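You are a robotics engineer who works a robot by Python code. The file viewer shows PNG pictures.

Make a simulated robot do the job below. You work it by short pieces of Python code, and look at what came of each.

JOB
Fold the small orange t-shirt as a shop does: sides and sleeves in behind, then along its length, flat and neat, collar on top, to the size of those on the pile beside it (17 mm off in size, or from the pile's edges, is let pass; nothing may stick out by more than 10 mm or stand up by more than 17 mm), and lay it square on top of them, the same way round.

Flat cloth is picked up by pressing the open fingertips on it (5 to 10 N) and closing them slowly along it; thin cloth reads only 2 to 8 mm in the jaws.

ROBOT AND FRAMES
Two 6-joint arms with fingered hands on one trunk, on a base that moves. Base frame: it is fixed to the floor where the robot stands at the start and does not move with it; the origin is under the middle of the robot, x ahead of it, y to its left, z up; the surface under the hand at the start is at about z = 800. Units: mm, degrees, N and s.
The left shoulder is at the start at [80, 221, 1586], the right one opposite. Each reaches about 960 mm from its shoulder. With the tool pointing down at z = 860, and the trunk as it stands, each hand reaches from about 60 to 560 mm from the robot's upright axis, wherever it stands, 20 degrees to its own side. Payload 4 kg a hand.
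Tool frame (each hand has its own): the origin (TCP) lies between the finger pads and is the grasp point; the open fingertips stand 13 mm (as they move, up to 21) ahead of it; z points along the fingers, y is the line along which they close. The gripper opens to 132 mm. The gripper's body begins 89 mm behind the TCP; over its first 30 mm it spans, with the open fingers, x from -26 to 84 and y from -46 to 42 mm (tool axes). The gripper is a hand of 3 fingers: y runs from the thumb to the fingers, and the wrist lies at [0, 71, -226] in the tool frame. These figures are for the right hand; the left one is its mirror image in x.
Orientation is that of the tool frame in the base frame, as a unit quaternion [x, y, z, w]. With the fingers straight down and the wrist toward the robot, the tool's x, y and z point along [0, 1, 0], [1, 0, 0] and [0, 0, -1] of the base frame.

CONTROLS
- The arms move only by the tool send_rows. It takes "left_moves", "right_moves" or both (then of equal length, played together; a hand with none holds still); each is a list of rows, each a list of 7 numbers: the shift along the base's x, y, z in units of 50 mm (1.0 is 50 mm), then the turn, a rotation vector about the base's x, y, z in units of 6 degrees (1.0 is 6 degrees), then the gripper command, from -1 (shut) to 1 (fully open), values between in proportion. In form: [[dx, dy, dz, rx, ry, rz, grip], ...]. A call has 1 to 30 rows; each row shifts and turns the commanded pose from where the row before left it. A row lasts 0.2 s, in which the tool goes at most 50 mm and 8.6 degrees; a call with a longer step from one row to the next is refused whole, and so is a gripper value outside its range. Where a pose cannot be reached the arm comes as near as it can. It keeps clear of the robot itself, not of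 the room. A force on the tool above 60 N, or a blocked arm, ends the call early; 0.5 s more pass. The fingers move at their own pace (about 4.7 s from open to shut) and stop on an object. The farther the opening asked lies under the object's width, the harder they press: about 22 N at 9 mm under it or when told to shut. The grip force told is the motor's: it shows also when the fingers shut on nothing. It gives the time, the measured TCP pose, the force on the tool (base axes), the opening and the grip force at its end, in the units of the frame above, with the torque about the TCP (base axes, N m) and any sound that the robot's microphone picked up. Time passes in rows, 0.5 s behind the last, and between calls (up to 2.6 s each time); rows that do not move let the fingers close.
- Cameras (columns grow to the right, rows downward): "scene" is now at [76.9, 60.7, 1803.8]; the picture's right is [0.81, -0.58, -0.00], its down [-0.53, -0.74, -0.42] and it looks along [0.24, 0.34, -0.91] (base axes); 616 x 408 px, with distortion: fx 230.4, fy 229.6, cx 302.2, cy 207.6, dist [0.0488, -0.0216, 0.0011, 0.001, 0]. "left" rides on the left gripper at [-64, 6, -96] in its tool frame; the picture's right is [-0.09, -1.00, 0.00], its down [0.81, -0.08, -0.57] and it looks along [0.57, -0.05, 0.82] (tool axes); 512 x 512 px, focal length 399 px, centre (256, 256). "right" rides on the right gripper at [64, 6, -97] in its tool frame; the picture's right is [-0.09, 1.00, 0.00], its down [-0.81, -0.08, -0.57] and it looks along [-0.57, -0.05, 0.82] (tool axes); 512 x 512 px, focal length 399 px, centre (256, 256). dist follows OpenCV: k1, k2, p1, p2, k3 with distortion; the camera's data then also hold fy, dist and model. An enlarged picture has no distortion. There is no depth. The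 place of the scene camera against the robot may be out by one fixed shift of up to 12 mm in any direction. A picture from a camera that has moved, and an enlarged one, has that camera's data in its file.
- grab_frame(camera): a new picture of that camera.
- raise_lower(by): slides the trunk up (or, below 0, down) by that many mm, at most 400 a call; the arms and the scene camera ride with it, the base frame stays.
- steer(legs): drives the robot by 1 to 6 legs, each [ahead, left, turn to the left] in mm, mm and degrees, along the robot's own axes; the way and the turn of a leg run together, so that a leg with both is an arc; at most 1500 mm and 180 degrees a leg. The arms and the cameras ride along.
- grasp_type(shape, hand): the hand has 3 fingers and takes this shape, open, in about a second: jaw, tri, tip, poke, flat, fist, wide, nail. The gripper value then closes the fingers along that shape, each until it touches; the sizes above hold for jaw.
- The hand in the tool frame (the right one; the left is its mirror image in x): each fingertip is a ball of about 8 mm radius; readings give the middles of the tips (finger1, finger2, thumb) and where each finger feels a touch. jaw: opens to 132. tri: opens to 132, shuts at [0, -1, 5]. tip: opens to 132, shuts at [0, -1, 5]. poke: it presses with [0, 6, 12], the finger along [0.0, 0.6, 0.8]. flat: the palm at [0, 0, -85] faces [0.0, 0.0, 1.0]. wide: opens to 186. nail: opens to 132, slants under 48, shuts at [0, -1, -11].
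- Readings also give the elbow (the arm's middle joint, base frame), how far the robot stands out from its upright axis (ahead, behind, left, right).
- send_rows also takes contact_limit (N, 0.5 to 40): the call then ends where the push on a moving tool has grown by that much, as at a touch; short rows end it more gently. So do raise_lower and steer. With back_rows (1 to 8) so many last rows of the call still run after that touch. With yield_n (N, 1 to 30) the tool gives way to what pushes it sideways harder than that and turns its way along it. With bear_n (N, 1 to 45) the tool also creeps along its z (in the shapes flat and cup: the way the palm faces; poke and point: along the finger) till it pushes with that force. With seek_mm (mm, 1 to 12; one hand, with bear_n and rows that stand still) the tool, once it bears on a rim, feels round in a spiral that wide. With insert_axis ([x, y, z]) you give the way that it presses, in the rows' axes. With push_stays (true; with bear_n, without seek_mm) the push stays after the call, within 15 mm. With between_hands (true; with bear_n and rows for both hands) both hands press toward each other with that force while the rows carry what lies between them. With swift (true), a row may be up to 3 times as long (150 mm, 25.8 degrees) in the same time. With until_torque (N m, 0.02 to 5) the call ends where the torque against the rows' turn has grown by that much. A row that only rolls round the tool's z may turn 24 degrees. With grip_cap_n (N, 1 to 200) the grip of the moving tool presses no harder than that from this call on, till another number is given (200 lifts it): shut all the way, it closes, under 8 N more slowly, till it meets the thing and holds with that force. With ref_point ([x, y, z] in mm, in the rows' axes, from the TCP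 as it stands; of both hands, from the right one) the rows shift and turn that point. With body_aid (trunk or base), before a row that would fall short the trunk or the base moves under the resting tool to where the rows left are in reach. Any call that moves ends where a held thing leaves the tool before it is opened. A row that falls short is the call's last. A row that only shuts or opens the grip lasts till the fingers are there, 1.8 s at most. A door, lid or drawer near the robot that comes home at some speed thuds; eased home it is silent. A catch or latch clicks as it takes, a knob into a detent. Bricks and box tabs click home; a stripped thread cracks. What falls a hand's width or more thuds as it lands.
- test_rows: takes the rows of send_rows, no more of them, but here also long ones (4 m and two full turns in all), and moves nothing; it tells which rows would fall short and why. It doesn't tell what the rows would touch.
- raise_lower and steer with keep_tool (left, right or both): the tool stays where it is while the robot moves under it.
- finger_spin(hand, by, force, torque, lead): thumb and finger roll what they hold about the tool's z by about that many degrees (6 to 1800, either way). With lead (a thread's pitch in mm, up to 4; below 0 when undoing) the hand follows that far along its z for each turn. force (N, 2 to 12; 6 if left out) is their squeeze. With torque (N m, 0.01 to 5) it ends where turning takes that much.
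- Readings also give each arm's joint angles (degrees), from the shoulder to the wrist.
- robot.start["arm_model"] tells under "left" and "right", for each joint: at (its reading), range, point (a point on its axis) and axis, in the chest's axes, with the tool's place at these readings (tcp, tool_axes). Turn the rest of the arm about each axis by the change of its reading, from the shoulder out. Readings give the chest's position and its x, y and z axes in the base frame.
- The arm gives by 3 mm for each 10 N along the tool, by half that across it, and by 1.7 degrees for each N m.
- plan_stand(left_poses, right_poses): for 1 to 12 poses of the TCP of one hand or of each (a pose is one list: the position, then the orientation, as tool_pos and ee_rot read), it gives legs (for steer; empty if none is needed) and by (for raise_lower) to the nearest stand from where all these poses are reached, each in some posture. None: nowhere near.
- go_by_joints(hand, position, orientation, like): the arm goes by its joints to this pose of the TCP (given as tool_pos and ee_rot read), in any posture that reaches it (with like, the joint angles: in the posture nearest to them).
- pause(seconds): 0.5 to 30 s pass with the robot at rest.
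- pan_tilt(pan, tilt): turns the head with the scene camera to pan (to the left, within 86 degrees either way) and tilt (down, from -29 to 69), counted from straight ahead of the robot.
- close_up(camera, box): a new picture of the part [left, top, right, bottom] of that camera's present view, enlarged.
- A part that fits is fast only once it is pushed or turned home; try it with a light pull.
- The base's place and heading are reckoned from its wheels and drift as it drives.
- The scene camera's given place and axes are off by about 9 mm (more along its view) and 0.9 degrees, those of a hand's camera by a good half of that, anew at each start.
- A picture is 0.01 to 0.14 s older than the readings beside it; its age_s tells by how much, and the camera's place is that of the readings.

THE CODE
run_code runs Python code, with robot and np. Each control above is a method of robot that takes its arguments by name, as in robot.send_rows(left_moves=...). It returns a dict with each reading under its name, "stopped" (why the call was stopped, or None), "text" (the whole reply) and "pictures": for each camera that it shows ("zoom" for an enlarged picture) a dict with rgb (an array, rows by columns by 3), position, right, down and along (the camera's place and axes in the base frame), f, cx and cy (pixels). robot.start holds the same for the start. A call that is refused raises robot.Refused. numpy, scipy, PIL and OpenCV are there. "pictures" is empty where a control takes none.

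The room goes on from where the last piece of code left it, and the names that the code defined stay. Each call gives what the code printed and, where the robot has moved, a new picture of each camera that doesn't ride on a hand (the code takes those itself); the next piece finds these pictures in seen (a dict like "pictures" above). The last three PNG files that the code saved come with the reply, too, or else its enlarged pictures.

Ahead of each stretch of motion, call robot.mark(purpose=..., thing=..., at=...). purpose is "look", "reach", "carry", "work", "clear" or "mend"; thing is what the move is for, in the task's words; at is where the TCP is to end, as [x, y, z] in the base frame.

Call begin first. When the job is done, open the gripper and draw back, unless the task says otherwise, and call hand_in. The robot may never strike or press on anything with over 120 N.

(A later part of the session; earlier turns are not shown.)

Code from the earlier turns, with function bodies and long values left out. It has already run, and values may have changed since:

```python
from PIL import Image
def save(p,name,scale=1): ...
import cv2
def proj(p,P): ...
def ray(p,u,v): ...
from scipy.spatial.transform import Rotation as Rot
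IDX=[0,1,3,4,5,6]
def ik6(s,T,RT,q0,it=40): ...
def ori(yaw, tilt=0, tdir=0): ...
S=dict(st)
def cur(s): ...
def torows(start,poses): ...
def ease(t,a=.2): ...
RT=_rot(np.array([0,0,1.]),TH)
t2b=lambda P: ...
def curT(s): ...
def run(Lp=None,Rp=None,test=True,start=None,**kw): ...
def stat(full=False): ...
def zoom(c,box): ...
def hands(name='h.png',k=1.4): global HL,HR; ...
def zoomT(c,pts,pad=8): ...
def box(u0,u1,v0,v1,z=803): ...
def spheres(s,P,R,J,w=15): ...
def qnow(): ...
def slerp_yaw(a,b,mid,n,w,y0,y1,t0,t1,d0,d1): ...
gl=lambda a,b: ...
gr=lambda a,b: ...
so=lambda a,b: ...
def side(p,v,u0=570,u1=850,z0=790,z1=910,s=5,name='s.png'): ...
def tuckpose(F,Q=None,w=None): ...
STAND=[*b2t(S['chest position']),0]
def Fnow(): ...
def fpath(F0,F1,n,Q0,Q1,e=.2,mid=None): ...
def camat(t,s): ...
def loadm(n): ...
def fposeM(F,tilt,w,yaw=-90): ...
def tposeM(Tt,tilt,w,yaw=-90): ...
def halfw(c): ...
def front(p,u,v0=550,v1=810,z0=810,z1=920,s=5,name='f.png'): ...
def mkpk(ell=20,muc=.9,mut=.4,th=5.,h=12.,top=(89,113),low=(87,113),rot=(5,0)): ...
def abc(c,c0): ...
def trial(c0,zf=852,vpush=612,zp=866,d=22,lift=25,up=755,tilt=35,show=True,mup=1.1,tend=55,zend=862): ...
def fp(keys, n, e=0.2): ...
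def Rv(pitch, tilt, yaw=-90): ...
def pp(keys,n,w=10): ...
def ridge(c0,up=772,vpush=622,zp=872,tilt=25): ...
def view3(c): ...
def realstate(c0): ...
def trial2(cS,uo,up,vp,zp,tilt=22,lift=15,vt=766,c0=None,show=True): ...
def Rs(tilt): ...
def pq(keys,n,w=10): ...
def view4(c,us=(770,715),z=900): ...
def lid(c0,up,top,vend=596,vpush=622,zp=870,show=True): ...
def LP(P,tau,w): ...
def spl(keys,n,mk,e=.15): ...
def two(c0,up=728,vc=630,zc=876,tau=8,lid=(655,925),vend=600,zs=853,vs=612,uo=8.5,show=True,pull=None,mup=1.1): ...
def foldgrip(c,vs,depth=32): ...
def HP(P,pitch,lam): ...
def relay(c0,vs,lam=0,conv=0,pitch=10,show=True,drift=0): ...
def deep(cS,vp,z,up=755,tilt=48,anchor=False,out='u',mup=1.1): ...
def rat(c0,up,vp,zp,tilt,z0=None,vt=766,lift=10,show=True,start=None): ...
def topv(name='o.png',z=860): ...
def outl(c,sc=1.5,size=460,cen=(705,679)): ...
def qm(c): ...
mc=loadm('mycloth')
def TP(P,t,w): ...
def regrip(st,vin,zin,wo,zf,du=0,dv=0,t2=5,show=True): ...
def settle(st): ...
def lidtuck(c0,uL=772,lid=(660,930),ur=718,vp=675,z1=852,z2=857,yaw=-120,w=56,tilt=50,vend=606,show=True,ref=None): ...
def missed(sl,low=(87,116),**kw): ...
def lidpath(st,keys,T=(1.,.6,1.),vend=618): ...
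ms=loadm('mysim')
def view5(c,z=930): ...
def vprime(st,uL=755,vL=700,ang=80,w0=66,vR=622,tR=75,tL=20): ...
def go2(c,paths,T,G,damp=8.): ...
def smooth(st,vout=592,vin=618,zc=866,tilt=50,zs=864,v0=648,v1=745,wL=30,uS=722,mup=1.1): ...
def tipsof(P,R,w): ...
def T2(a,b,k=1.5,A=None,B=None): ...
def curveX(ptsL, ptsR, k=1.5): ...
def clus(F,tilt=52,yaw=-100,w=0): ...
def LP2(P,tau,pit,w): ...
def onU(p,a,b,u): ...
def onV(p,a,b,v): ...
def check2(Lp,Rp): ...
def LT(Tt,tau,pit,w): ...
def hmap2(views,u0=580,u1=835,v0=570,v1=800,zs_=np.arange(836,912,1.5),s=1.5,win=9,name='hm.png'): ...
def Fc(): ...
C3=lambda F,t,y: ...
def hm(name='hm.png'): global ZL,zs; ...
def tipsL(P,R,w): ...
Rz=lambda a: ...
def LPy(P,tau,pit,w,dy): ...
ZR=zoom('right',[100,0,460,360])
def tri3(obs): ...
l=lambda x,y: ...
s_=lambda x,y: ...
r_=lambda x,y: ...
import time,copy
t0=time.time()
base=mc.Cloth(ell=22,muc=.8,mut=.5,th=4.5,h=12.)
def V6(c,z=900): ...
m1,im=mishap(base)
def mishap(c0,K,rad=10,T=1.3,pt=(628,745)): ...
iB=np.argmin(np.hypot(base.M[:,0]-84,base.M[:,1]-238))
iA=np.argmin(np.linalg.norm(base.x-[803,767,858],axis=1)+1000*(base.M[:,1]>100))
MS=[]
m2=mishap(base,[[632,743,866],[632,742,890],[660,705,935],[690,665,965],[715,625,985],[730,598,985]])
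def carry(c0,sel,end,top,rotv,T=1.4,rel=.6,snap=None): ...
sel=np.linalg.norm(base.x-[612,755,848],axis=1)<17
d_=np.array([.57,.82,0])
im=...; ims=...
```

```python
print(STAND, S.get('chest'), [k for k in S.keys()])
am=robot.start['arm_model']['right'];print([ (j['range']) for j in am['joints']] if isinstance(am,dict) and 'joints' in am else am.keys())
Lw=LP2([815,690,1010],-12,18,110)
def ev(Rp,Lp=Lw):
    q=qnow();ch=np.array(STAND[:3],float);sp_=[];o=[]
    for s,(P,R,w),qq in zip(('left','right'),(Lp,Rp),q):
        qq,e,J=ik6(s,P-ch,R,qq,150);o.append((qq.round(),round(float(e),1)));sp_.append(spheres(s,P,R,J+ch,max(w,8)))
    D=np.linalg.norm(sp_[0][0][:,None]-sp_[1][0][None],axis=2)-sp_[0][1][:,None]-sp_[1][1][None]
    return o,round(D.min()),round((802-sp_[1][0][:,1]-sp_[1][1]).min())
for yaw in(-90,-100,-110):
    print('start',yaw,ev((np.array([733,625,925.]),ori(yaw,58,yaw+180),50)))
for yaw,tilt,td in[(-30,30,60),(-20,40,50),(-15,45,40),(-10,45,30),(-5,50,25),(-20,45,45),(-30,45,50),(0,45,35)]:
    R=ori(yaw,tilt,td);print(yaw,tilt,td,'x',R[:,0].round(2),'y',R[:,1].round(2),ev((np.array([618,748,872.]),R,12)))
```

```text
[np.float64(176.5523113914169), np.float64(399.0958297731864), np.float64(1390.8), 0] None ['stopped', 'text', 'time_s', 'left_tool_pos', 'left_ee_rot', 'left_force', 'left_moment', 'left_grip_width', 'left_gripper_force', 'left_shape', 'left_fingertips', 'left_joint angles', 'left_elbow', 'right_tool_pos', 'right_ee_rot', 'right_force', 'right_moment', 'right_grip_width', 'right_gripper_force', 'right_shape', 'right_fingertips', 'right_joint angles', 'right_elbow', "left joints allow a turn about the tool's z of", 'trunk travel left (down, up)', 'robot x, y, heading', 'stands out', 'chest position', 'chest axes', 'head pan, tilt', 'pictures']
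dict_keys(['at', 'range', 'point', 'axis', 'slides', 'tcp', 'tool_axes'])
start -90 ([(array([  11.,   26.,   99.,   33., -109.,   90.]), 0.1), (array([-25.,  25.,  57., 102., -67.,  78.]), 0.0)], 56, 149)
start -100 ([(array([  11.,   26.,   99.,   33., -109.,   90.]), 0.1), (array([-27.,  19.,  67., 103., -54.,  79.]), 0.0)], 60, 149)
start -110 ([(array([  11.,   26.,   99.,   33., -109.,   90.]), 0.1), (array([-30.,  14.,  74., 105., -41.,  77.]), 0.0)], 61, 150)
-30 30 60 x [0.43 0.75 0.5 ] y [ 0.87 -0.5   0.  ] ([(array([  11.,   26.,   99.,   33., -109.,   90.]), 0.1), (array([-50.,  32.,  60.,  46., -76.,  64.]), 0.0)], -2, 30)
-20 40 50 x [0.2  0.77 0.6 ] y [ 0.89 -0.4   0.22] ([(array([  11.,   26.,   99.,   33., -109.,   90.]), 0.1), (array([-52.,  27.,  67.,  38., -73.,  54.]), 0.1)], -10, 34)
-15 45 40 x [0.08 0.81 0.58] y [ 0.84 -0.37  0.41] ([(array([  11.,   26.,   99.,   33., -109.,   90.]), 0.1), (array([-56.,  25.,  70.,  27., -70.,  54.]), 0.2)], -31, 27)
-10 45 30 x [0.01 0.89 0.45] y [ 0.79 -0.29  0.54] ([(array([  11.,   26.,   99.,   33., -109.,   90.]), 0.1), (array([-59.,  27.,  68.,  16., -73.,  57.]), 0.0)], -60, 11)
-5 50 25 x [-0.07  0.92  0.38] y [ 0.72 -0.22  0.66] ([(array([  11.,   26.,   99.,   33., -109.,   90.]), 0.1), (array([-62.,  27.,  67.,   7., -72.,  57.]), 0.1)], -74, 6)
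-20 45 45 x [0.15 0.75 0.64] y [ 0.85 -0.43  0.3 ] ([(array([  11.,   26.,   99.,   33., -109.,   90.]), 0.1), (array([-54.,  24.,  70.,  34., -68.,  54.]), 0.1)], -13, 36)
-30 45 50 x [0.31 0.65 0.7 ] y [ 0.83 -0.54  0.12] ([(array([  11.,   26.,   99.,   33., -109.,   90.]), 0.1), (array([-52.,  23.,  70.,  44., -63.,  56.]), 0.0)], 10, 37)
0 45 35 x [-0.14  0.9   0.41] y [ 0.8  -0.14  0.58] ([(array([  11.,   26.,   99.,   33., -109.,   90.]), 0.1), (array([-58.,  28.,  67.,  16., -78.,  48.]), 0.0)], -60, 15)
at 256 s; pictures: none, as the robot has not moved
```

```python
print(robot.start['arm_model']['left']['range'],IDX)
def ev2(Lp,Rp):
    q=qnow();ch=np.array(STAND[:3],float);sp_=[];o=[];Js=[]
    for s,(P,R,w),qq in zip(('left','right'),(Lp,Rp),q):
        qq,e,J=ik6(s,P-ch,R,qq,200);o.append((qq.round().tolist(),round(float(e),1)));sp_.append(spheres(s,P,R,J+ch,max(w,8)));Js.append(J+ch)
    D=np.linalg.norm(sp_[0][0][:,None]-sp_[1][0][None],axis=2)-sp_[0][1][:,None]-sp_[1][1][None]
    return o,'gap',round(D.min()),'wall',round(min((802-s[0][:,1]-s[1]).min() for s in sp_)),'Lelb',Js[0][2].round(),'Lwr',Js[0][4].round()
Raway=clus([650,400,950],54,-110)
for yaw in(90,80,100):
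    print('L start',yaw,ev2((np.array([733,625,925.]),ori(yaw,-58,yaw+180),50),Raway))
for yaw,tilt,td in[(120,45,75),(140,45,60),(150,45,50),(160,45,45),(170,45,35),(175,50,25)]:
    R=ori(yaw,tilt,td);print(yaw,tilt,td,'y',R[:,1].round(2),ev2((np.array([618,748,872.]),R,12),Raway))
print()
Re=(np.array([618,748,872.]),ori(-15,45,40),12)
for P,tau,pit in[((850,690,1100),-10,35),((830,690,1150),-10,40),((820,700,1200),-12,45),((870,690,1150),-10,45)]:
    print(P,ev2(LP2(P,tau,pit,110),Re))
```

```text
[[-107.0, 107.0], [-66.0, 124.0], [0.0, 0.0], [2.0, 147.0], [-164.0, 164.0], [-115.0, 115.0], [-172.0, 172.0]] [0, 1, 3, 4, 5, 6]
L start 90 ([([-17.0, 20.0, 85.0, -18.0, -110.0, 101.0], 0.2), ([-2.0, -9.0, 109.0, 90.0, -67.0, 99.0], 0.0)], 'gap', 67, 'wall', 127, 'Lelb', array([ 408.,  571., 1052.]), 'Lwr', array([ 733.,  471., 1105.]))
L start 80 ([([-18.0, 16.0, 91.0, -19.0, -109.0, 92.0], 0.1), ([-2.0, -9.0, 109.0, 90.0, -67.0, 99.0], 0.0)], 'gap', 60, 'wall', 127, 'Lelb', array([ 384.,  576., 1041.]), 'Lwr', array([ 706.,  474., 1105.]))
L start 100 ([([-16.0, 24.0, 79.0, -17.0, -110.0, 111.0], 0.3), ([-2.0, -9.0, 109.0, 90.0, -67.0, 99.0], 0.0)], 'gap', 72, 'wall', 128, 'Lelb', array([ 431.,  567., 1064.]), 'Lwr', array([ 760.,  474., 1105.]))
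120 45 75 y [-0.55  0.67  0.5 ] ([([5.0, -14.0, 118.0, -3.0, -74.0, 104.0], 0.0), ([-2.0, -9.0, 109.0, 90.0, -67.0, 99.0], 0.0)], 'gap', 202, 'wall', 31, 'Lelb', array([ 198.,  613., 1018.]), 'Lwr', array([ 538.,  641., 1067.]))
140 45 60 y [-0.79  0.6   0.12] ([([8.0, -23.0, 121.0, 3.0, -46.0, 114.0], 0.0), ([-2.0, -9.0, 109.0, 90.0, -67.0, 99.0], 0.0)], 'gap', 224, 'wall', 29, 'Lelb', array([ 142.,  601., 1031.]), 'Lwr', array([ 482.,  652., 1040.]))
150 45 50 y [-0.83  0.54 -0.12] ([([13.0, -27.0, 120.0, 14.0, -32.0, 113.0], 0.0), ([-2.0, -9.0, 109.0, 90.0, -67.0, 99.0], 0.0)], 'gap', 239, 'wall', 28, 'Lelb', array([ 121.,  588., 1039.]), 'Lwr', array([ 456.,  664., 1023.]))
160 45 45 y [-0.85  0.43 -0.3 ] ([([14.0, -28.0, 119.0, 18.0, -23.0, 117.0], 0.0), ([-2.0, -9.0, 109.0, 90.0, -67.0, 99.0], 0.0)], 'gap', 247, 'wall', 29, 'Lelb', array([ 113.,  583., 1043.]), 'Lwr', array([ 445.,  666., 1010.]))
170 45 35 y [-0.82  0.29 -0.5 ] ([([18.0, -30.0, 118.0, 46.0, -15.0, 102.0], 0.0), ([-2.0, -9.0, 109.0, 90.0, -67.0, 99.0], 0.0)], 'gap', 256, 'wall', 14, 'Lelb', array([ 107.,  569., 1047.]), 'Lwr', array([430., 677., 996.]))
175 50 25 y [-0.72  0.22 -0.66] ([([25.0, -31.0, 114.0, 99.0, -19.0, 56.0], 0.2), ([-2.0, -9.0, 109.0, 90.0, -67.0, 99.0], 0.0)], 'gap', 268, 'wall', 3, 'Lelb', array([ 106.,  551., 1050.]), 'Lwr', array([411., 690., 970.]))

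(850, 690, 1100) ([([13.0, 27.0, 108.0, 38.0, -104.0, 88.0], 0.0), ([-56.0, 25.0, 70.0, 27.0, -70.0, 54.0], 0.2)], 'gap', -18, 'wall', 19, 'Lelb', array([ 454.,  662., 1076.]), 'Lwr', array([ 715.,  720., 1292.]))
(830, 690, 1150) ([([14.0, 27.0, 116.0, 40.0, -106.0, 90.0], 0.0), ([-56.0, 25.0, 70.0, 27.0, -70.0, 54.0], 0.2)], 'gap', -9, 'wall', 19, 'Lelb', array([ 453.,  666., 1076.]), 'Lwr', array([ 679.,  720., 1330.]))
(820, 700, 1200) ([([15.0, 29.0, 122.0, 40.0, -108.0, 92.0], 0.0), ([-56.0, 25.0, 70.0, 27.0, -70.0, 54.0], 0.2)], 'gap', -3, 'wall', 18, 'Lelb', array([ 463.,  673., 1084.]), 'Lwr', array([ 654.,  722., 1366.]))
(870, 690, 1150) ([([13.0, 28.0, 111.0, 39.0, -99.0, 85.0], 0.0), ([-56.0, 25.0, 70.0, 27.0, -70.0, 54.0], 0.2)], 'gap', -15, 'wall', 19, 'Lelb', array([ 459.,  665., 1080.]), 'Lwr', array([ 704.,  720., 1316.]))
at 256 s; pictures: none, as the robot has not moved
```

```python
print('face bottom',[np.round(np.asarray(ZR['position'])+ray(ZR,x/1.7,y/1.7)*((604-ZR['position'][1])/ray(ZR,x/1.7,y/1.7)[1]),1).tolist() for x,y in[(355,320),(330,270),(240,228),(150,250),(92,312),(330,420),(200,450)]])
d_=np.array([.577,.817,0])
sel=np.linalg.norm(base.x-[613,752,848],axis=1)<17
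def flip(c0):
    c=c0.clone();idx=np.nonzero(sel)[0];P=c.x[idx].mean(0);loc=c.x[idx]-P;end=np.array([735,618,908.])
    def fn(t):
        k=.5-.5*np.cos(np.pi*t);Q=P+(end-P)*k;Q[2]+=80*np.sin(np.pi*k);return idx,Q+loc@(Rz(-12*k)@Rot.from_rotvec(d_*np.radians(170)*k).as_matrix()).T
    c.run(1.3,fn,damp=10);X=c.x[idx].copy();c.run(.4,lambda t:(idx,X),damp=15);return c
m3=flip(base);print(m3.x[iB].round(),m3.x[iA].round())
ms.sheet([V6(m3)])
```

```text
face bottom [[730.1, 604.0, 891.8], [738.7, 604.0, 893.7], [748.1, 604.0, 906.9], [748.3, 604.0, 922.0], [742.2, 604.0, 933.6], [716.3, 604.0, 901.9], [718.9, 604.0, 925.2]]
[750. 610. 911.] [800. 750. 859.]
at 256 s; pictures: m.png
```

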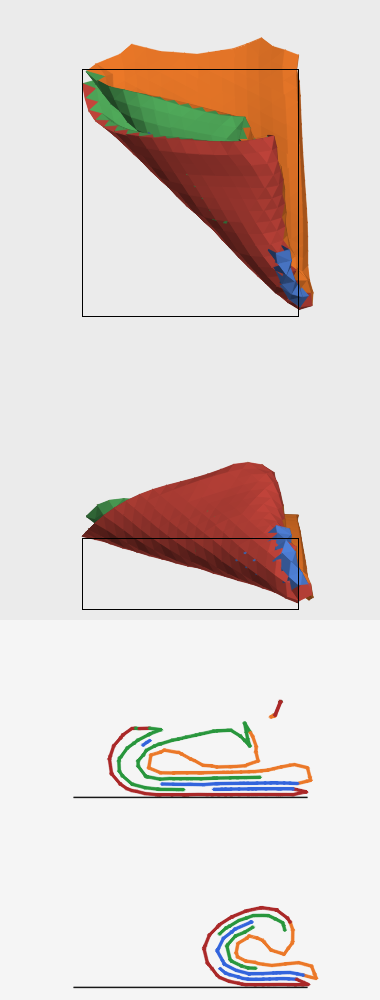

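```python
robot.mark(purpose='mend',thing='orange t-shirt: lay the flipped corner back',at=t2b(np.array([731,626,921.])).tolist())
P0=curT('left')[0];n=16
Lp=spl([(P0,-10,20,128),([734,655,1012],-25,14,100),([732,620,985],-46,6,70),([731,603,955],-57,2,56)],n,LP2)[1:]
Rp=spl([(Fc(),54,-110),([690,500,925],54,-110),([640,400,930],54,-112),([600,370,935],54,-115)],10,C3)[1:]
Rp=Rp+[Rp[-1]]*(n-10)
w_=check2(Lp,Rp)
print([tipsL(*Lp[i]).round().tolist() for i in(4,8,12,15)])
if w_[0]>12 and w_[1]>5:
    run(Lp,Rp);stat()
    hands(); ZS1=zoomT('scene',box(590,850,550,790,880));save(ZS1,'s.png',1.6)
```

```text
ik [np.float64(1.4759326610541017), np.float64(0.002808070837789039)]
ik [np.float64(4.475806617985815), np.float64(0.002645770433145292)]
ik [np.float64(6.900672148720522), np.float64(0.0030952598438937374)]
ik [np.float64(8.576039388071825), np.float64(0.003274325463911502)]
ik [np.float64(9.369124168225136), np.float64(0.0030604679112596783)]
ik [np.float64(9.34802339462955), np.float64(0.003124661470877442)]
ik [np.float64(8.605733721871445), np.float64(0.00390056040393068)]
ik [np.float64(7.241346421136354), np.float64(0.1912298867183629)]
ik [np.float64(5.339642030745976), np.float64(0.1912298867183629)]
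ik [np.float64(2.5993358526199906), np.float64(0.1912298867183629)]
gap, wall, table [ 50.  38. 105.] [ -19.   20.   90.  -18. -113.  103.] [  2. -20. 115.  92. -67.  94.]
[[[718.0, 710.0, 1028.0], [741.0, 710.0, 1034.0], [741.0, 603.0, 984.0]], [[717.0, 670.0, 1020.0], [741.0, 670.0, 1023.0], [737.0, 596.0, 962.0]], [[718.0, 638.0, 997.0], [742.0, 638.0, 999.0], [734.0, 589.0, 936.0]], [[718.0, 627.0, 982.0], [742.0, 627.0, 983.0], [732.0, 586.0, 922.0]]]
left hand would fall short: row 5 (row 5: joint 5 at its end (1 is at the shoulder); short by 5.0 mm and 4.0 degrees; another posture of the arm reaches the last pose; with body_aid the robot looks for a place from which the rows are in reach)
left fingertips at the last pose, as now bent (base frame): [[412.0, 893.0, 1014.0], [391.0, 883.0, 1012.0], [438.0, 816.0, 891.0]]
right fingertips at the last pose, as now bent (base frame): [[409.0, 584.0, 938.0], [385.0, 584.0, 938.0], [397.0, 586.0, 946.0]]
Traceback (most recent call last):
  File "code154", line 10, in <module>
    run(Lp,Rp);stat()
    ~~~^^^^^^^
  File "code14", line 12, in run
    if 'fall short' in t['text']: print(t['text']);raise RuntimeError('short')
                                                   ^^^^^^^^^^^^^^^^^^^^^^^^^^^
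RuntimeError: short
at 256 s; pictures: scene
```

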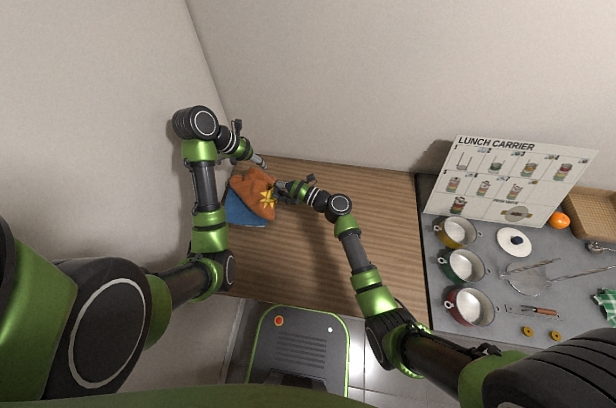

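```python
from scipy.spatial.transform import Slerp
def qpath(Lp,Rfix,q0=None):
    ch=np.array(STAND[:3],float);q=qnow()[0] if q0 is None else q0;out=[]
    for P,R,w in Lp:
        q,e,J=ik6('left',P-ch,R,q,80);c_,r__=spheres('left',P,R,J+ch,max(w,8));out.append(np.r_[q,e,(802-c_[:,1]-r__).min()])
    return np.array(out)
n=16
Lap=spl([(P0,-10,20,128),([734,655,1008],-25,22,100),([732,620,980],-46,16,70),([731,603,955],-57,8,56)],n,LP2)[1:]
Q=qpath(Lap,None);print(Q[::3].round())
G0=LP2([731,626,921],-57,4,0)
def carrypath(Pe,Re,top,n=24,G=G0,lead=1.):
    sl=Slerp([0,1],Rot.from_matrix([G[1],Re]));o=[]
    for i in range(n+1):
        k=float(ease(i/n,.2));a=np.pi*k;kk=.5-.5*np.cos(a)*.5-.25+.5*k if False else .5*k+.5*(.5-.5*np.cos(a))
        P=G[0]+(np.array(Pe,float)-G[0])*kk;P[2]+=top*np.sin(a);o.append((P,sl(min(1,k**lead)).as_matrix(),0))
    return o
for yaw,tilt,td in[(160,45,45),(170,45,35)]:
    Lc=carrypath([618,748,872],ori(yaw,tilt,td),50);print(qpath(Lc,None,Q[-1,:6])[::3].round())
def simcarry(c0,Lc,T=2.,snap=(.5,)):
    c=c0.clone();idx=np.nonzero(sel)[0];P=c.x[idx].mean(0);loc=c.x[idx]-P;Pg=Lc[0][0]-Lc[0][1]@[0,0,6.]
    c.run(.4,lambda t:(idx,P+(Pg-P)*t+loc@Rot.from_rotvec(np.array([-1,0,0])*np.radians(25)*t).as_matrix().T),damp=12)
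    g=ms.Hold(c,idx,*Lc[0][:2]);h=len(Lc)//2;ms.move(c,[g],[Lc[1:h+1]],T/2,12);im=[V6(c,910)];ms.move(c,[g],[Lc[h+1:]],T/2,12);ms.hold(c,[g],.3,12);im.append(V6(c,890));ms.release(c,.5);im.append(V6(c,890));print(ms.metrics(c));return c,im
c4,im=simcarry(m3,carrypath([618,748,872],ori(165,45,40),50));ms.sheet([V6(m3)]+im)
```

```text
[[  11.   15.  117.   36. -114.   93.    0.   38.]
 [   4.   12.  120.   22. -110.   94.    0.   65.]
 [  -5.   11.  118.    7. -107.   96.    0.   97.]
 [ -12.   12.  111.   -6. -107.  100.    0.  125.]
 [ -18.   15.  101.  -16. -108.  103.    0.  127.]
 [ -20.   18.   94.  -20. -109.  104.    0.  128.]]
[[ -17.   17.   89.  -18. -106.  103.    0.  127.]
 [ -16.   16.   93.  -17. -105.  104.    0.  126.]
 [ -14.   11.  103.  -14. -101.  109.    0.  125.]
 [ -10.    4.  114.  -11.  -94.  114.    0.  118.]
 [  -5.   -5.  122.   -7.  -82.  119.    0.   92.]
 [   1.  -14.  126.   -3.  -66.  122.    0.   66.]
 [   7.  -22.  125.    3.  -46.  123.    0.   45.]
 [  12.  -27.  121.   13.  -29.  120.    0.   33.]
 [  14.  -28.  119.   18.  -23.  117.    0.   30.]]
[[ -17.   17.   89.  -18. -106.  103.    0.  127.]
 [ -16.   16.   93.  -17. -105.  105.    0.  126.]
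 [ -13.   10.  104.  -13. -101.  110.    0.  125.]
 [  -9.    3.  115.   -9.  -92.  117.    0.  116.]
 [  -3.   -6.  124.   -4.  -79.  122.    0.   90.]
 [   4.  -16.  127.    2.  -60.  126.    0.   65.]
 [  11.  -24.  126.   12.  -39.  125.    0.   42.]
 [  17.  -29.  120.   32.  -21.  113.    0.   20.]
 [  18.  -30.  118.   46.  -15.  102.    0.   14.]]
u [595 825] v [590 771] W 181 zmed 860 zmax 871 top [593 771] fold [590 764] hem [595 770]
at 256 s; pictures: m.png
```

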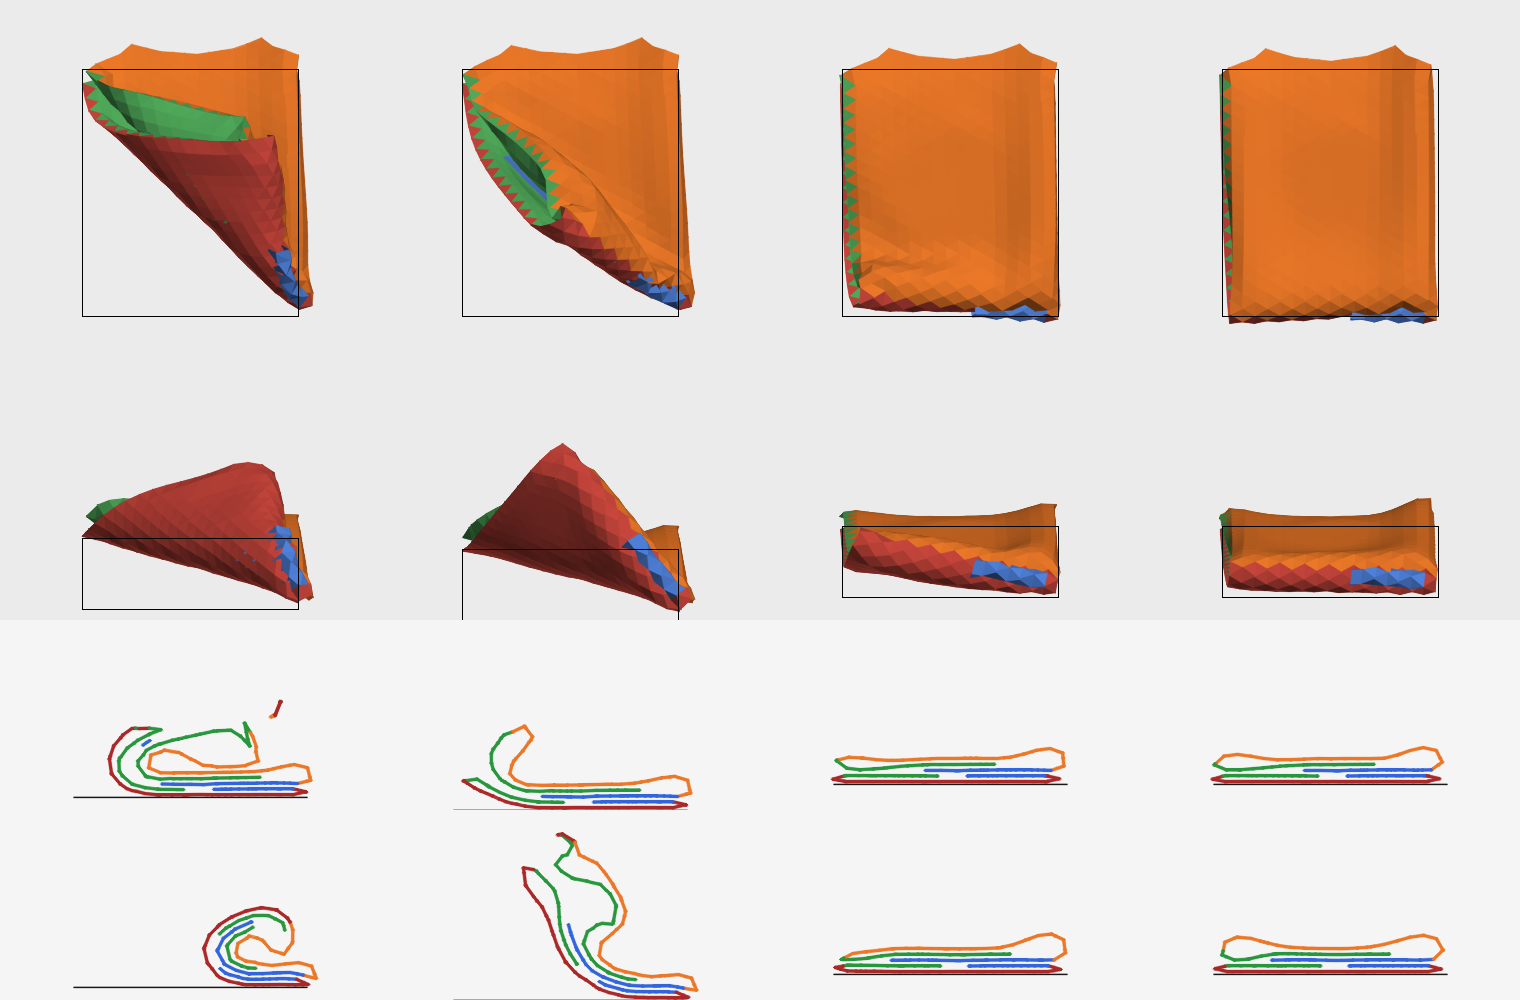

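```python
w_=check2(Lap,Rp)
if w_[0]>12 and w_[1]>5:
    run(Lap,Rp);stat()
    hands(); ZS1=zoomT('scene',box(590,850,550,790,880));save(ZS1,'s.png',1.6)
```

```text
gap, wall, table [ 50.  38. 105.] [ -20.   18.   94.  -20. -109.  104.] [  2. -20. 115.  92. -67.  94.]
t 260.7 stopped None
left [731.5 602.5 955. ] yaw 102.2 z [ 0.08  0.84 -0.54] F [-0.7 -0.4 -0.5] w 56.2 gf 0.0 q [ -20.   17.   95.  -20. -109.  104.]
   tips [[739.8, 626.2, 984.4], [714.9, 626.2, 980.7], [736.2, 585.5, 922.3]] {}
right [600.  369.4 944.6] yaw -115.6 z [ 0.34  0.74 -0.59] F [ 0.6  0.4 -0.6] w 0.0 gf 2.8 q [  2. -20. 116.  92. -67.  94.]
   tips [[611.6, 365.7, 938.5], [589.2, 376.3, 938.9], [601.5, 372.3, 945.8]] {}
at 261 s; pictures: scene, h.png, s.png
```

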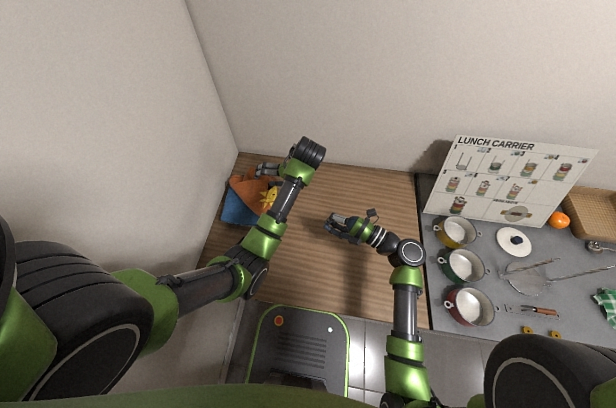

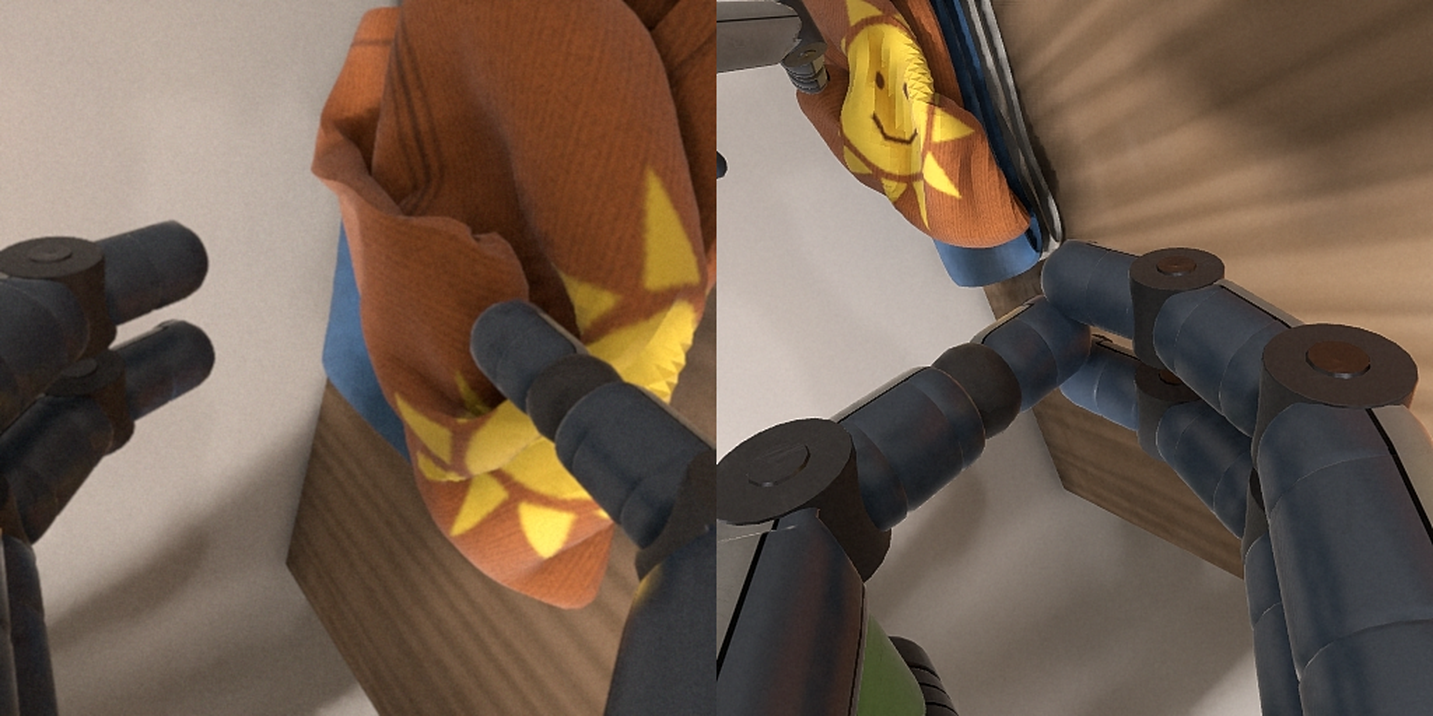

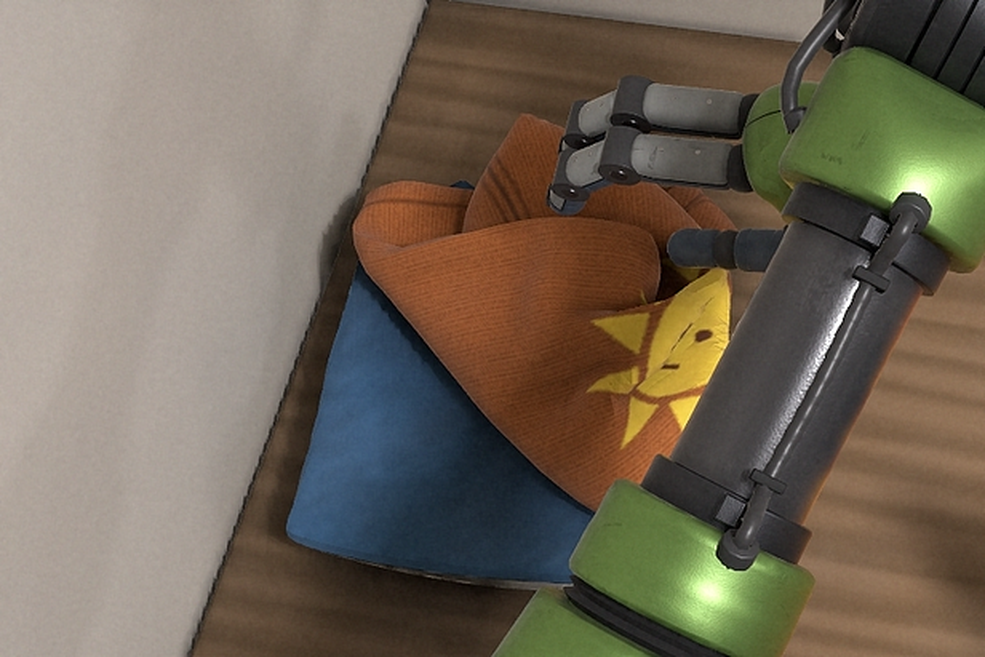

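```python
ZL2=zoom('left',[220,60,512,352]);ZR2=zoom('right',[20,0,260,240])
def marks(p,pts,k):
    im=np.array(Image.fromarray(np.asarray(p['rgb']).astype(np.uint8)).resize((int(p['rgb'].shape[1]*k),int(p['rgb'].shape[0]*k)),Image.LANCZOS))
    for i,(x,y) in enumerate(proj(p,np.array(pts,float))*k):
        cv2.circle(im,(int(x),int(y)),4,(0,255,255),1);cv2.putText(im,str(i),(int(x)+5,int(y)-5),0,.5,(0,255,255),1)
    return im
pts=[[731,604,892],[742,607,932],[748,604,907],[733,594,893],[733,614,891],[715,603,914],[731,630,920]]
Image.fromarray(np.hstack([marks(ZL2,pts,1.6),marks(ZR2,pts,1.6)])).save('z.png')
```

```text
at 261 s; pictures: z.png
```

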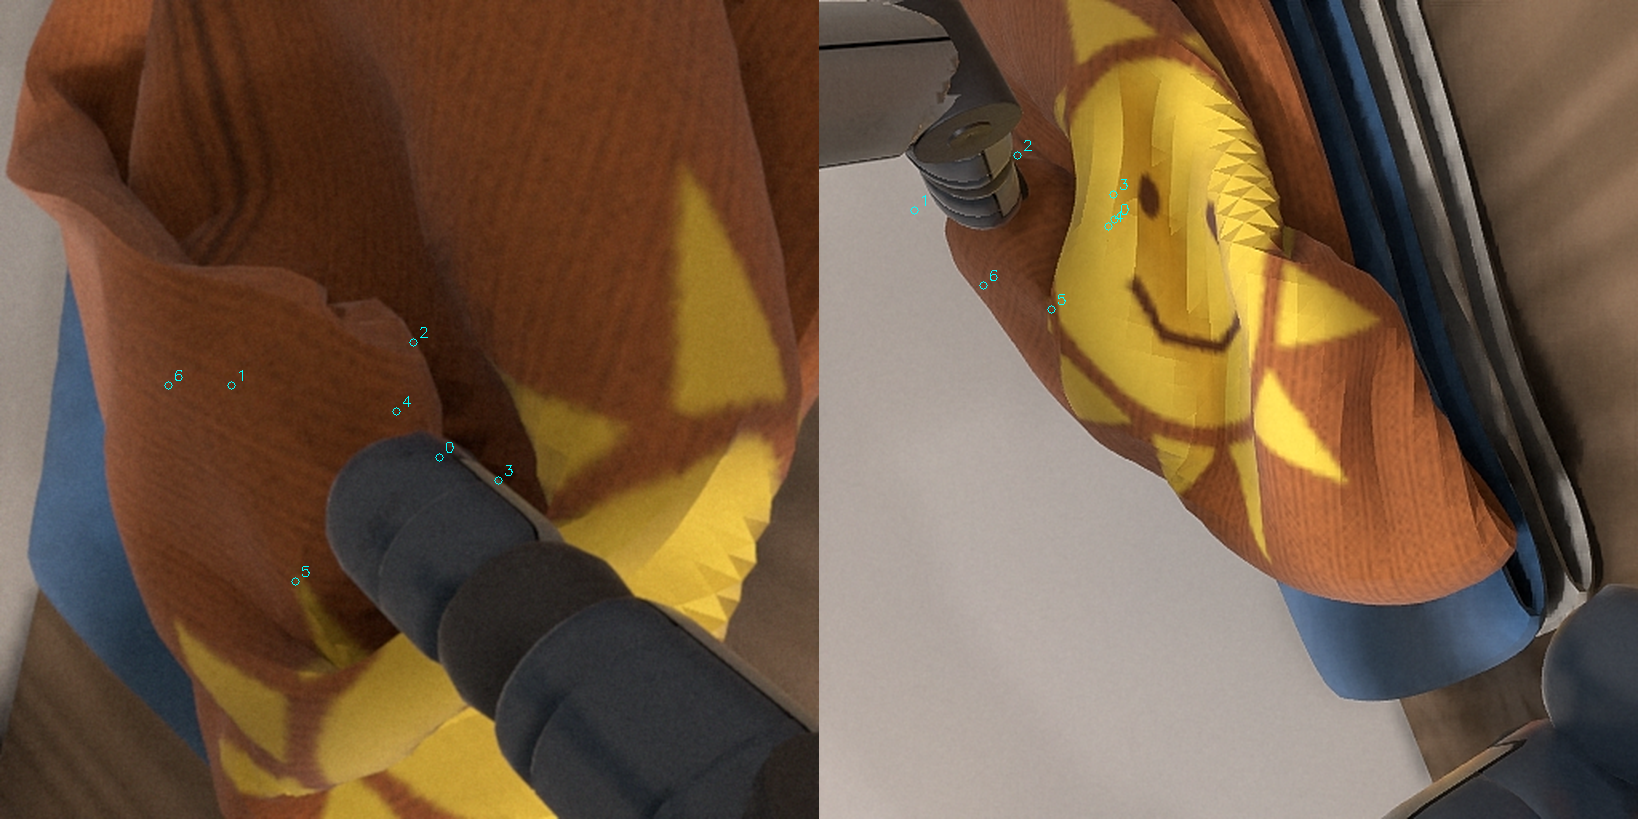

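```python
th0=tipsL(*LP2([731,603,955],-57,8,56))[2];print(th0)
Lp=spl([(th0,-57,8,56),([736,592,906],-55,5,56),([736,598,891],-54,3,56),([735,612,888],-54,3,56)],8,LT)[1:]
check2(Lp,[(*curT('right'),0)]*8)
run(Lp,None,contact_limit=8);stat()
ZL2=zoom('left',[150,100,512,462]);ZR2=zoom('right',[20,0,260,240])
Image.fromarray(np.hstack([marks(ZL2,pts[:1],1.5),marks(ZR2,pts[:1],1.5)])).save('z.png')
ZS1=zoomT('scene',box(590,850,550,790,880));save(ZS1,'s.png',1.6)
```

```text
[735.62185061 586.20303798 922.11382412]
gap, wall, table [104. 127.  84.] [ -15.   18.   89.  -15. -107.  101.] [  2. -20. 115.  92. -67.  95.]
t 263.3 stopped None
left [732.5 630.9 919.5] yaw 93.5 z [ 0.03  0.81 -0.58] F [-0.7 -1.3 -0.7] w 56.2 gf 0.1 q [ -16.   17.   90.  -15. -108.  101.]
   tips [[743.7, 655.7, 946.9], [718.5, 655.8, 945.6], [733.9, 612.4, 887.3]] {}
right [600.  369.5 944.6] yaw -115.6 z [ 0.34  0.74 -0.59] F [ 0.5  0.3 -0.7] w 0.0 gf 3.6 q [  2. -20. 116.  92. -67.  94.]
   tips [[611.6, 365.8, 938.5], [589.2, 376.5, 938.9], [601.3, 373.5, 946.8]] {}
at 265 s; pictures: scene, z.png, s.png
```

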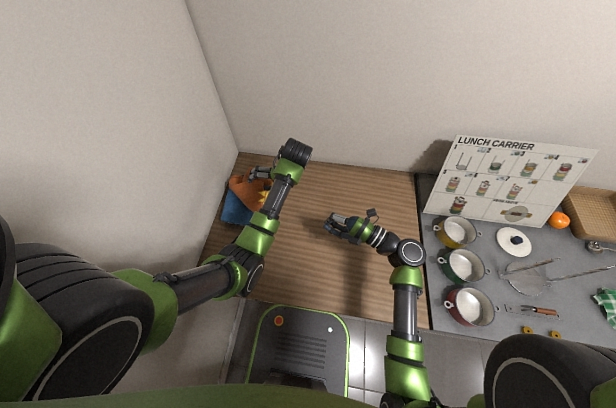

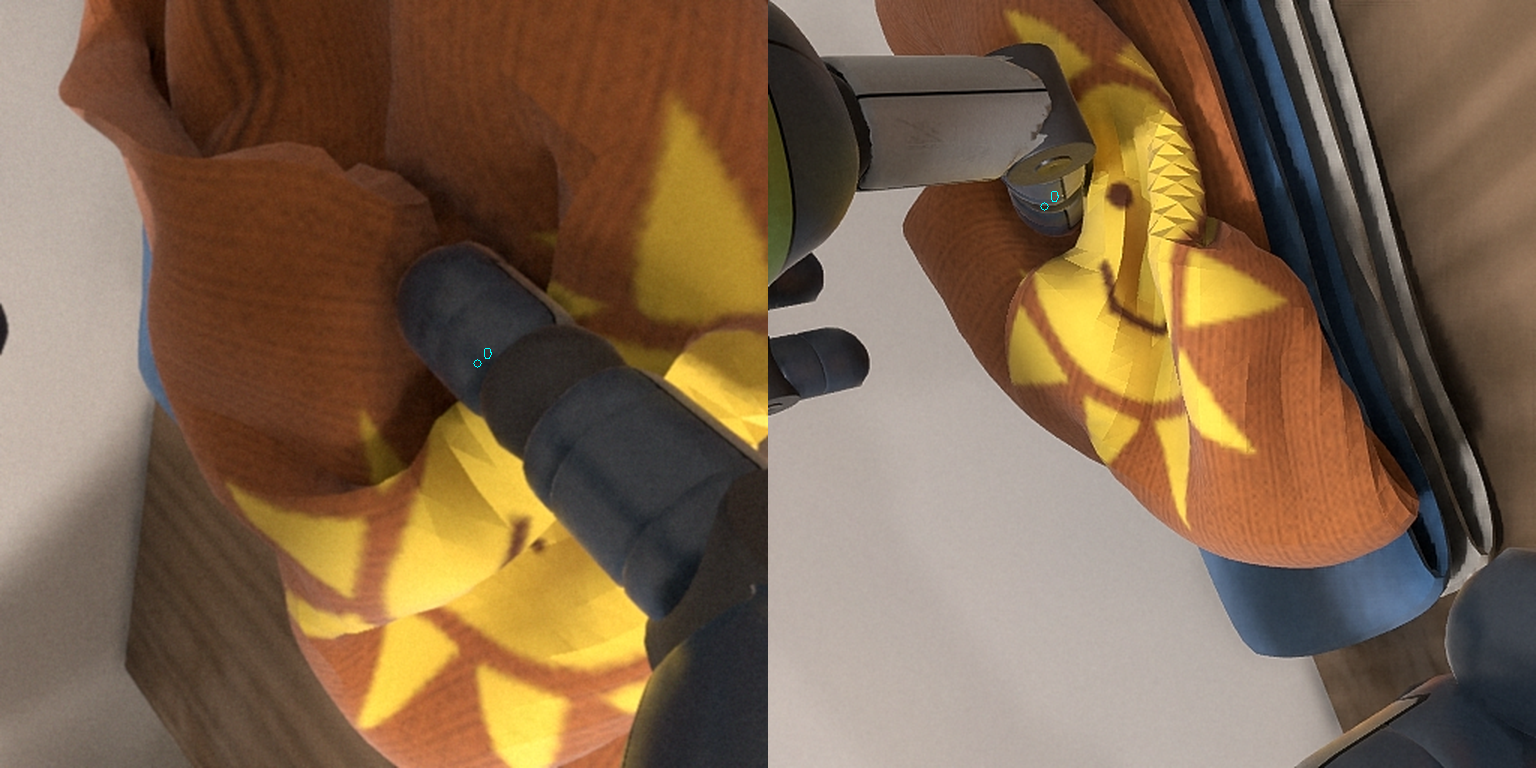

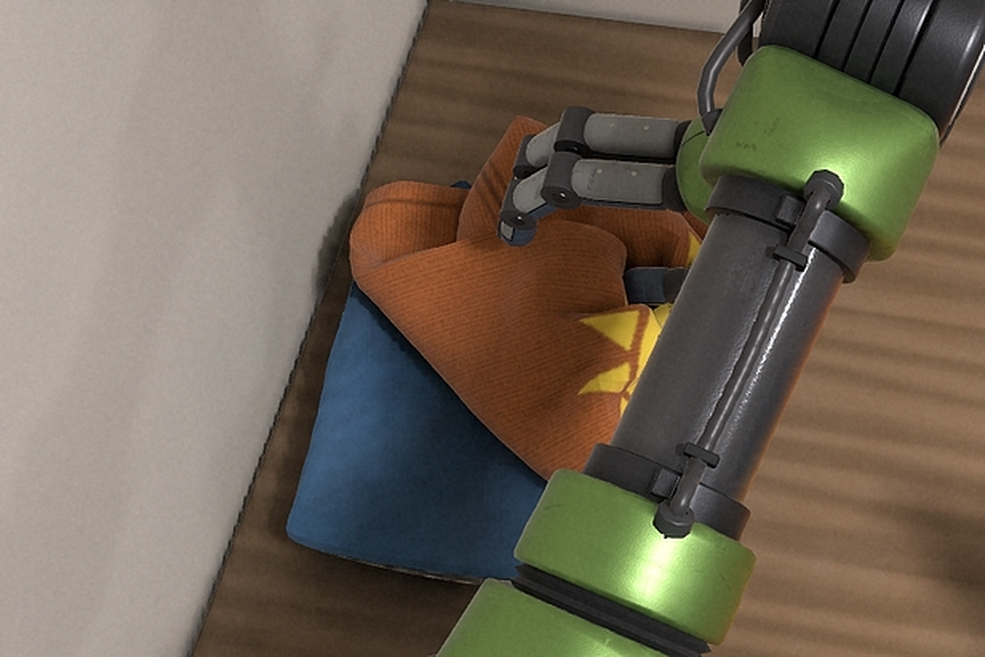

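```python
Pa=np.array([732.6,631,920.]);Pb=np.array([732,630,904.])
Lp=[LP2(Pa+(Pb-Pa)*min(1,i/8),-54,3,max(0,56-i*6.5)) for i in range(1,14)]
run(Lp,None,grip_cap_n=15);stat()
ZL2=zoom('left',[100,80,462,442]);ZR2=zoom('right',[20,0,260,240])
Image.fromarray(np.hstack([marks(ZL2,pts[:1],1.5),marks(ZR2,pts[:1],1.5)])).save('z.png')
ZS1=zoomT('scene',box(590,850,550,790,880));save(ZS1,'s.png',1.6)
```

```text
t 271.2 stopped None
left [732.6 630.  903.8] yaw 94.1 z [ 0.03  0.81 -0.59] F [-1.  -0.4  0.2] w 0.0 gf 15.2 q [ -15.   17.   88.  -15. -106.  102.]
   tips [[744.1, 638.6, 906.0], [720.5, 640.4, 905.2], [733.1, 629.2, 894.1]] {}
right [600.1 369.5 944.6] yaw -115.6 z [ 0.34  0.74 -0.59] F [ 0.6  0.3 -0.7] w 0.0 gf 3.5 q [  2. -20. 116.  92. -67.  94.]
   tips [[611.7, 365.8, 938.5], [589.3, 376.4, 938.9], [601.4, 373.5, 946.8]] {}
at 273 s; pictures: scene, z.png, s.png
```

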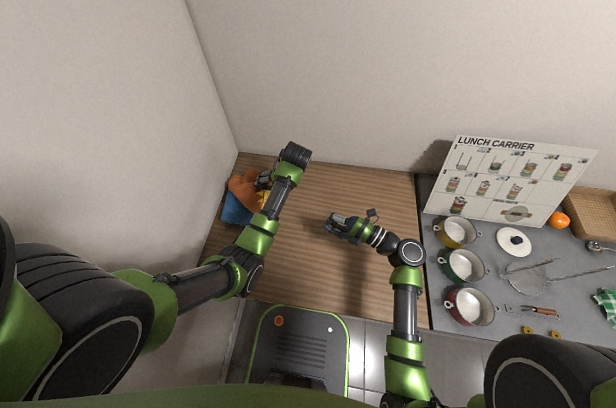

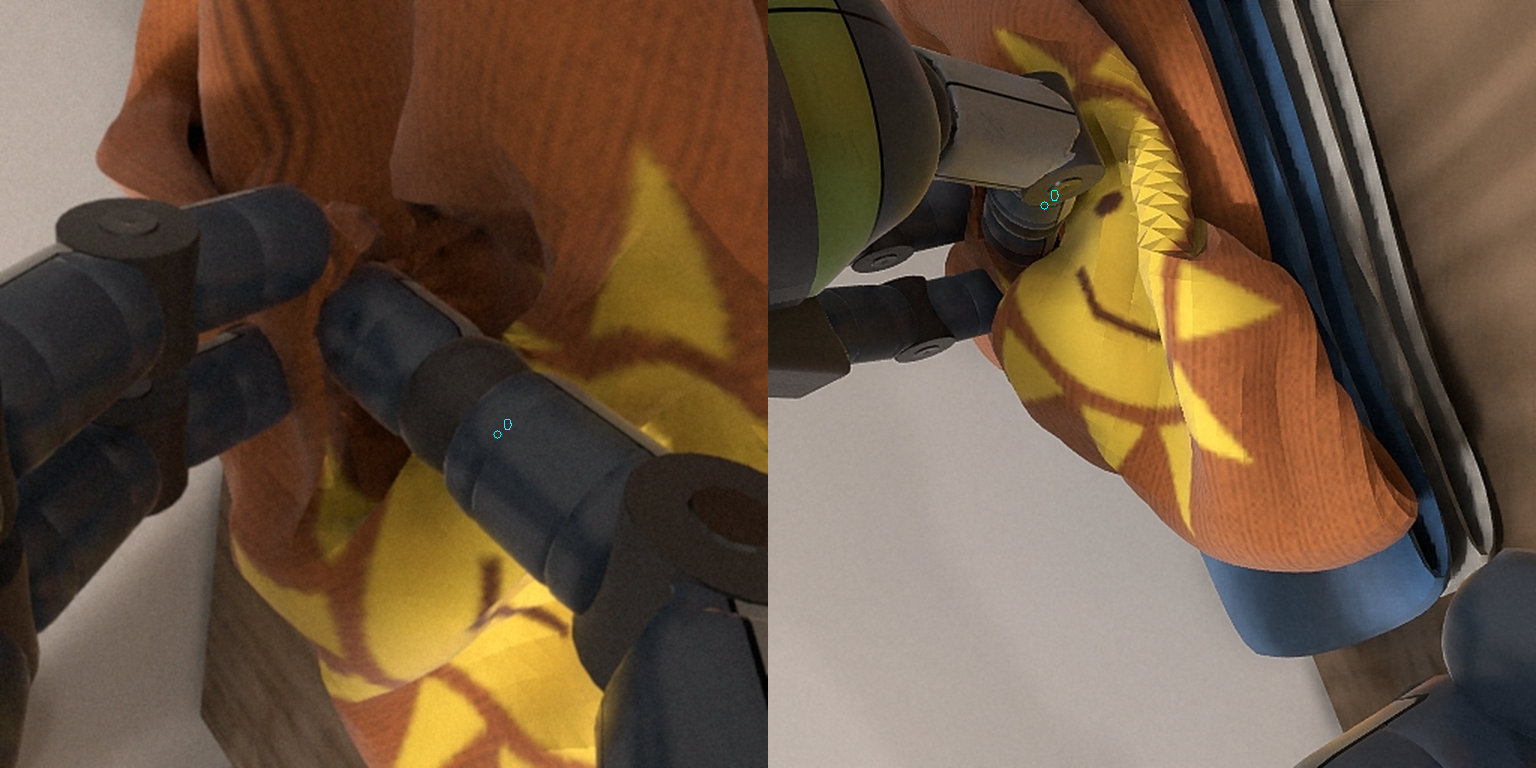

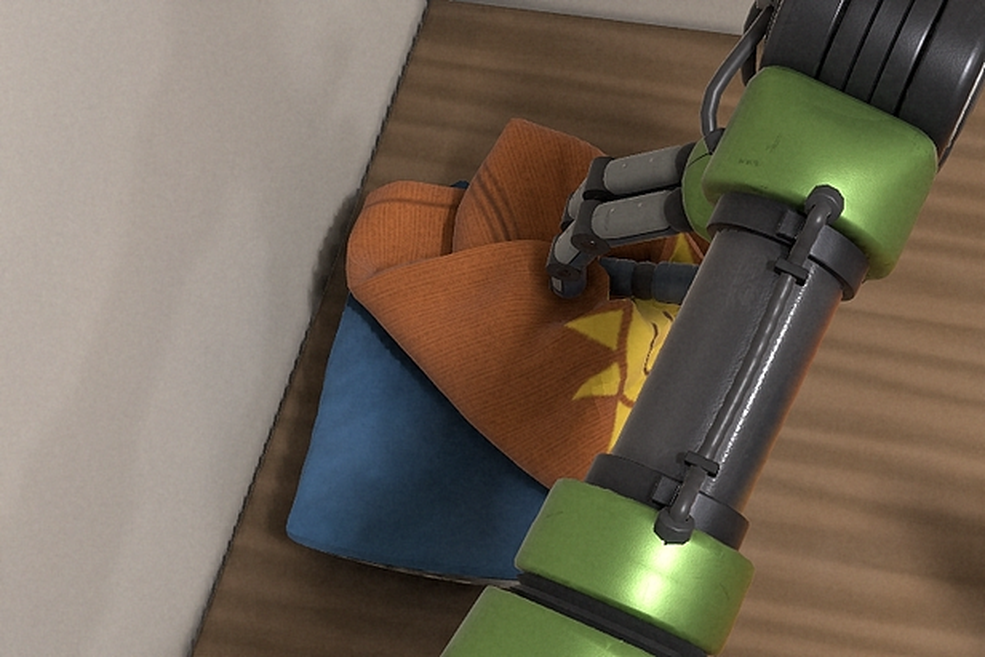

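```python
G1=LP2([732,630,904],-54,3,0)
Lc=carrypath([606,749,870],ori(165,45,40),54,n=30,G=G1)
print([p[0].round().tolist() for p in Lc[::3]])
check2(Lc,[(*curT('right'),0)]*len(Lc))
t=robot.test_rows(left_moves=torows(cur('left'),[(t2b(P),RT@Q,w) for P,Q,w in Lc[1:]]));print(t['text'][:300])
if 'every row' in t['text']:
    run(Lc[1:15],None);stat()
    hands();ZS1=zoomT('scene',box(590,850,550,790,880));save(ZS1,'s.png',1.6)
```

```text
[[732.0, 630.0, 904.0], [730.0, 632.0, 909.0], [722.0, 640.0, 922.0], [707.0, 654.0, 935.0], [689.0, 671.0, 942.0], [669.0, 690.0, 941.0], [649.0, 708.0, 932.0], [631.0, 725.0, 915.0], [616.0, 739.0, 893.0], [608.0, 747.0, 876.0], [606.0, 749.0, 870.0]]
gap, wall, table [113.  22.  52.] [ 18. -31. 119.  36. -18. 105.] [  2. -20. 115.  92. -67.  95.]
left hand would fall short: row 25, 26, 27, 28 (row 25: the arm would meet the robot's body; short by 5.0 mm and 2.0 degrees; the last pose is in reach with the trunk moved by 150.0 mm; with body_aid the robot looks for a place from which the rows are in reach)
left fingertips at the last pose, as n
at 275 s; pictures: scene
```

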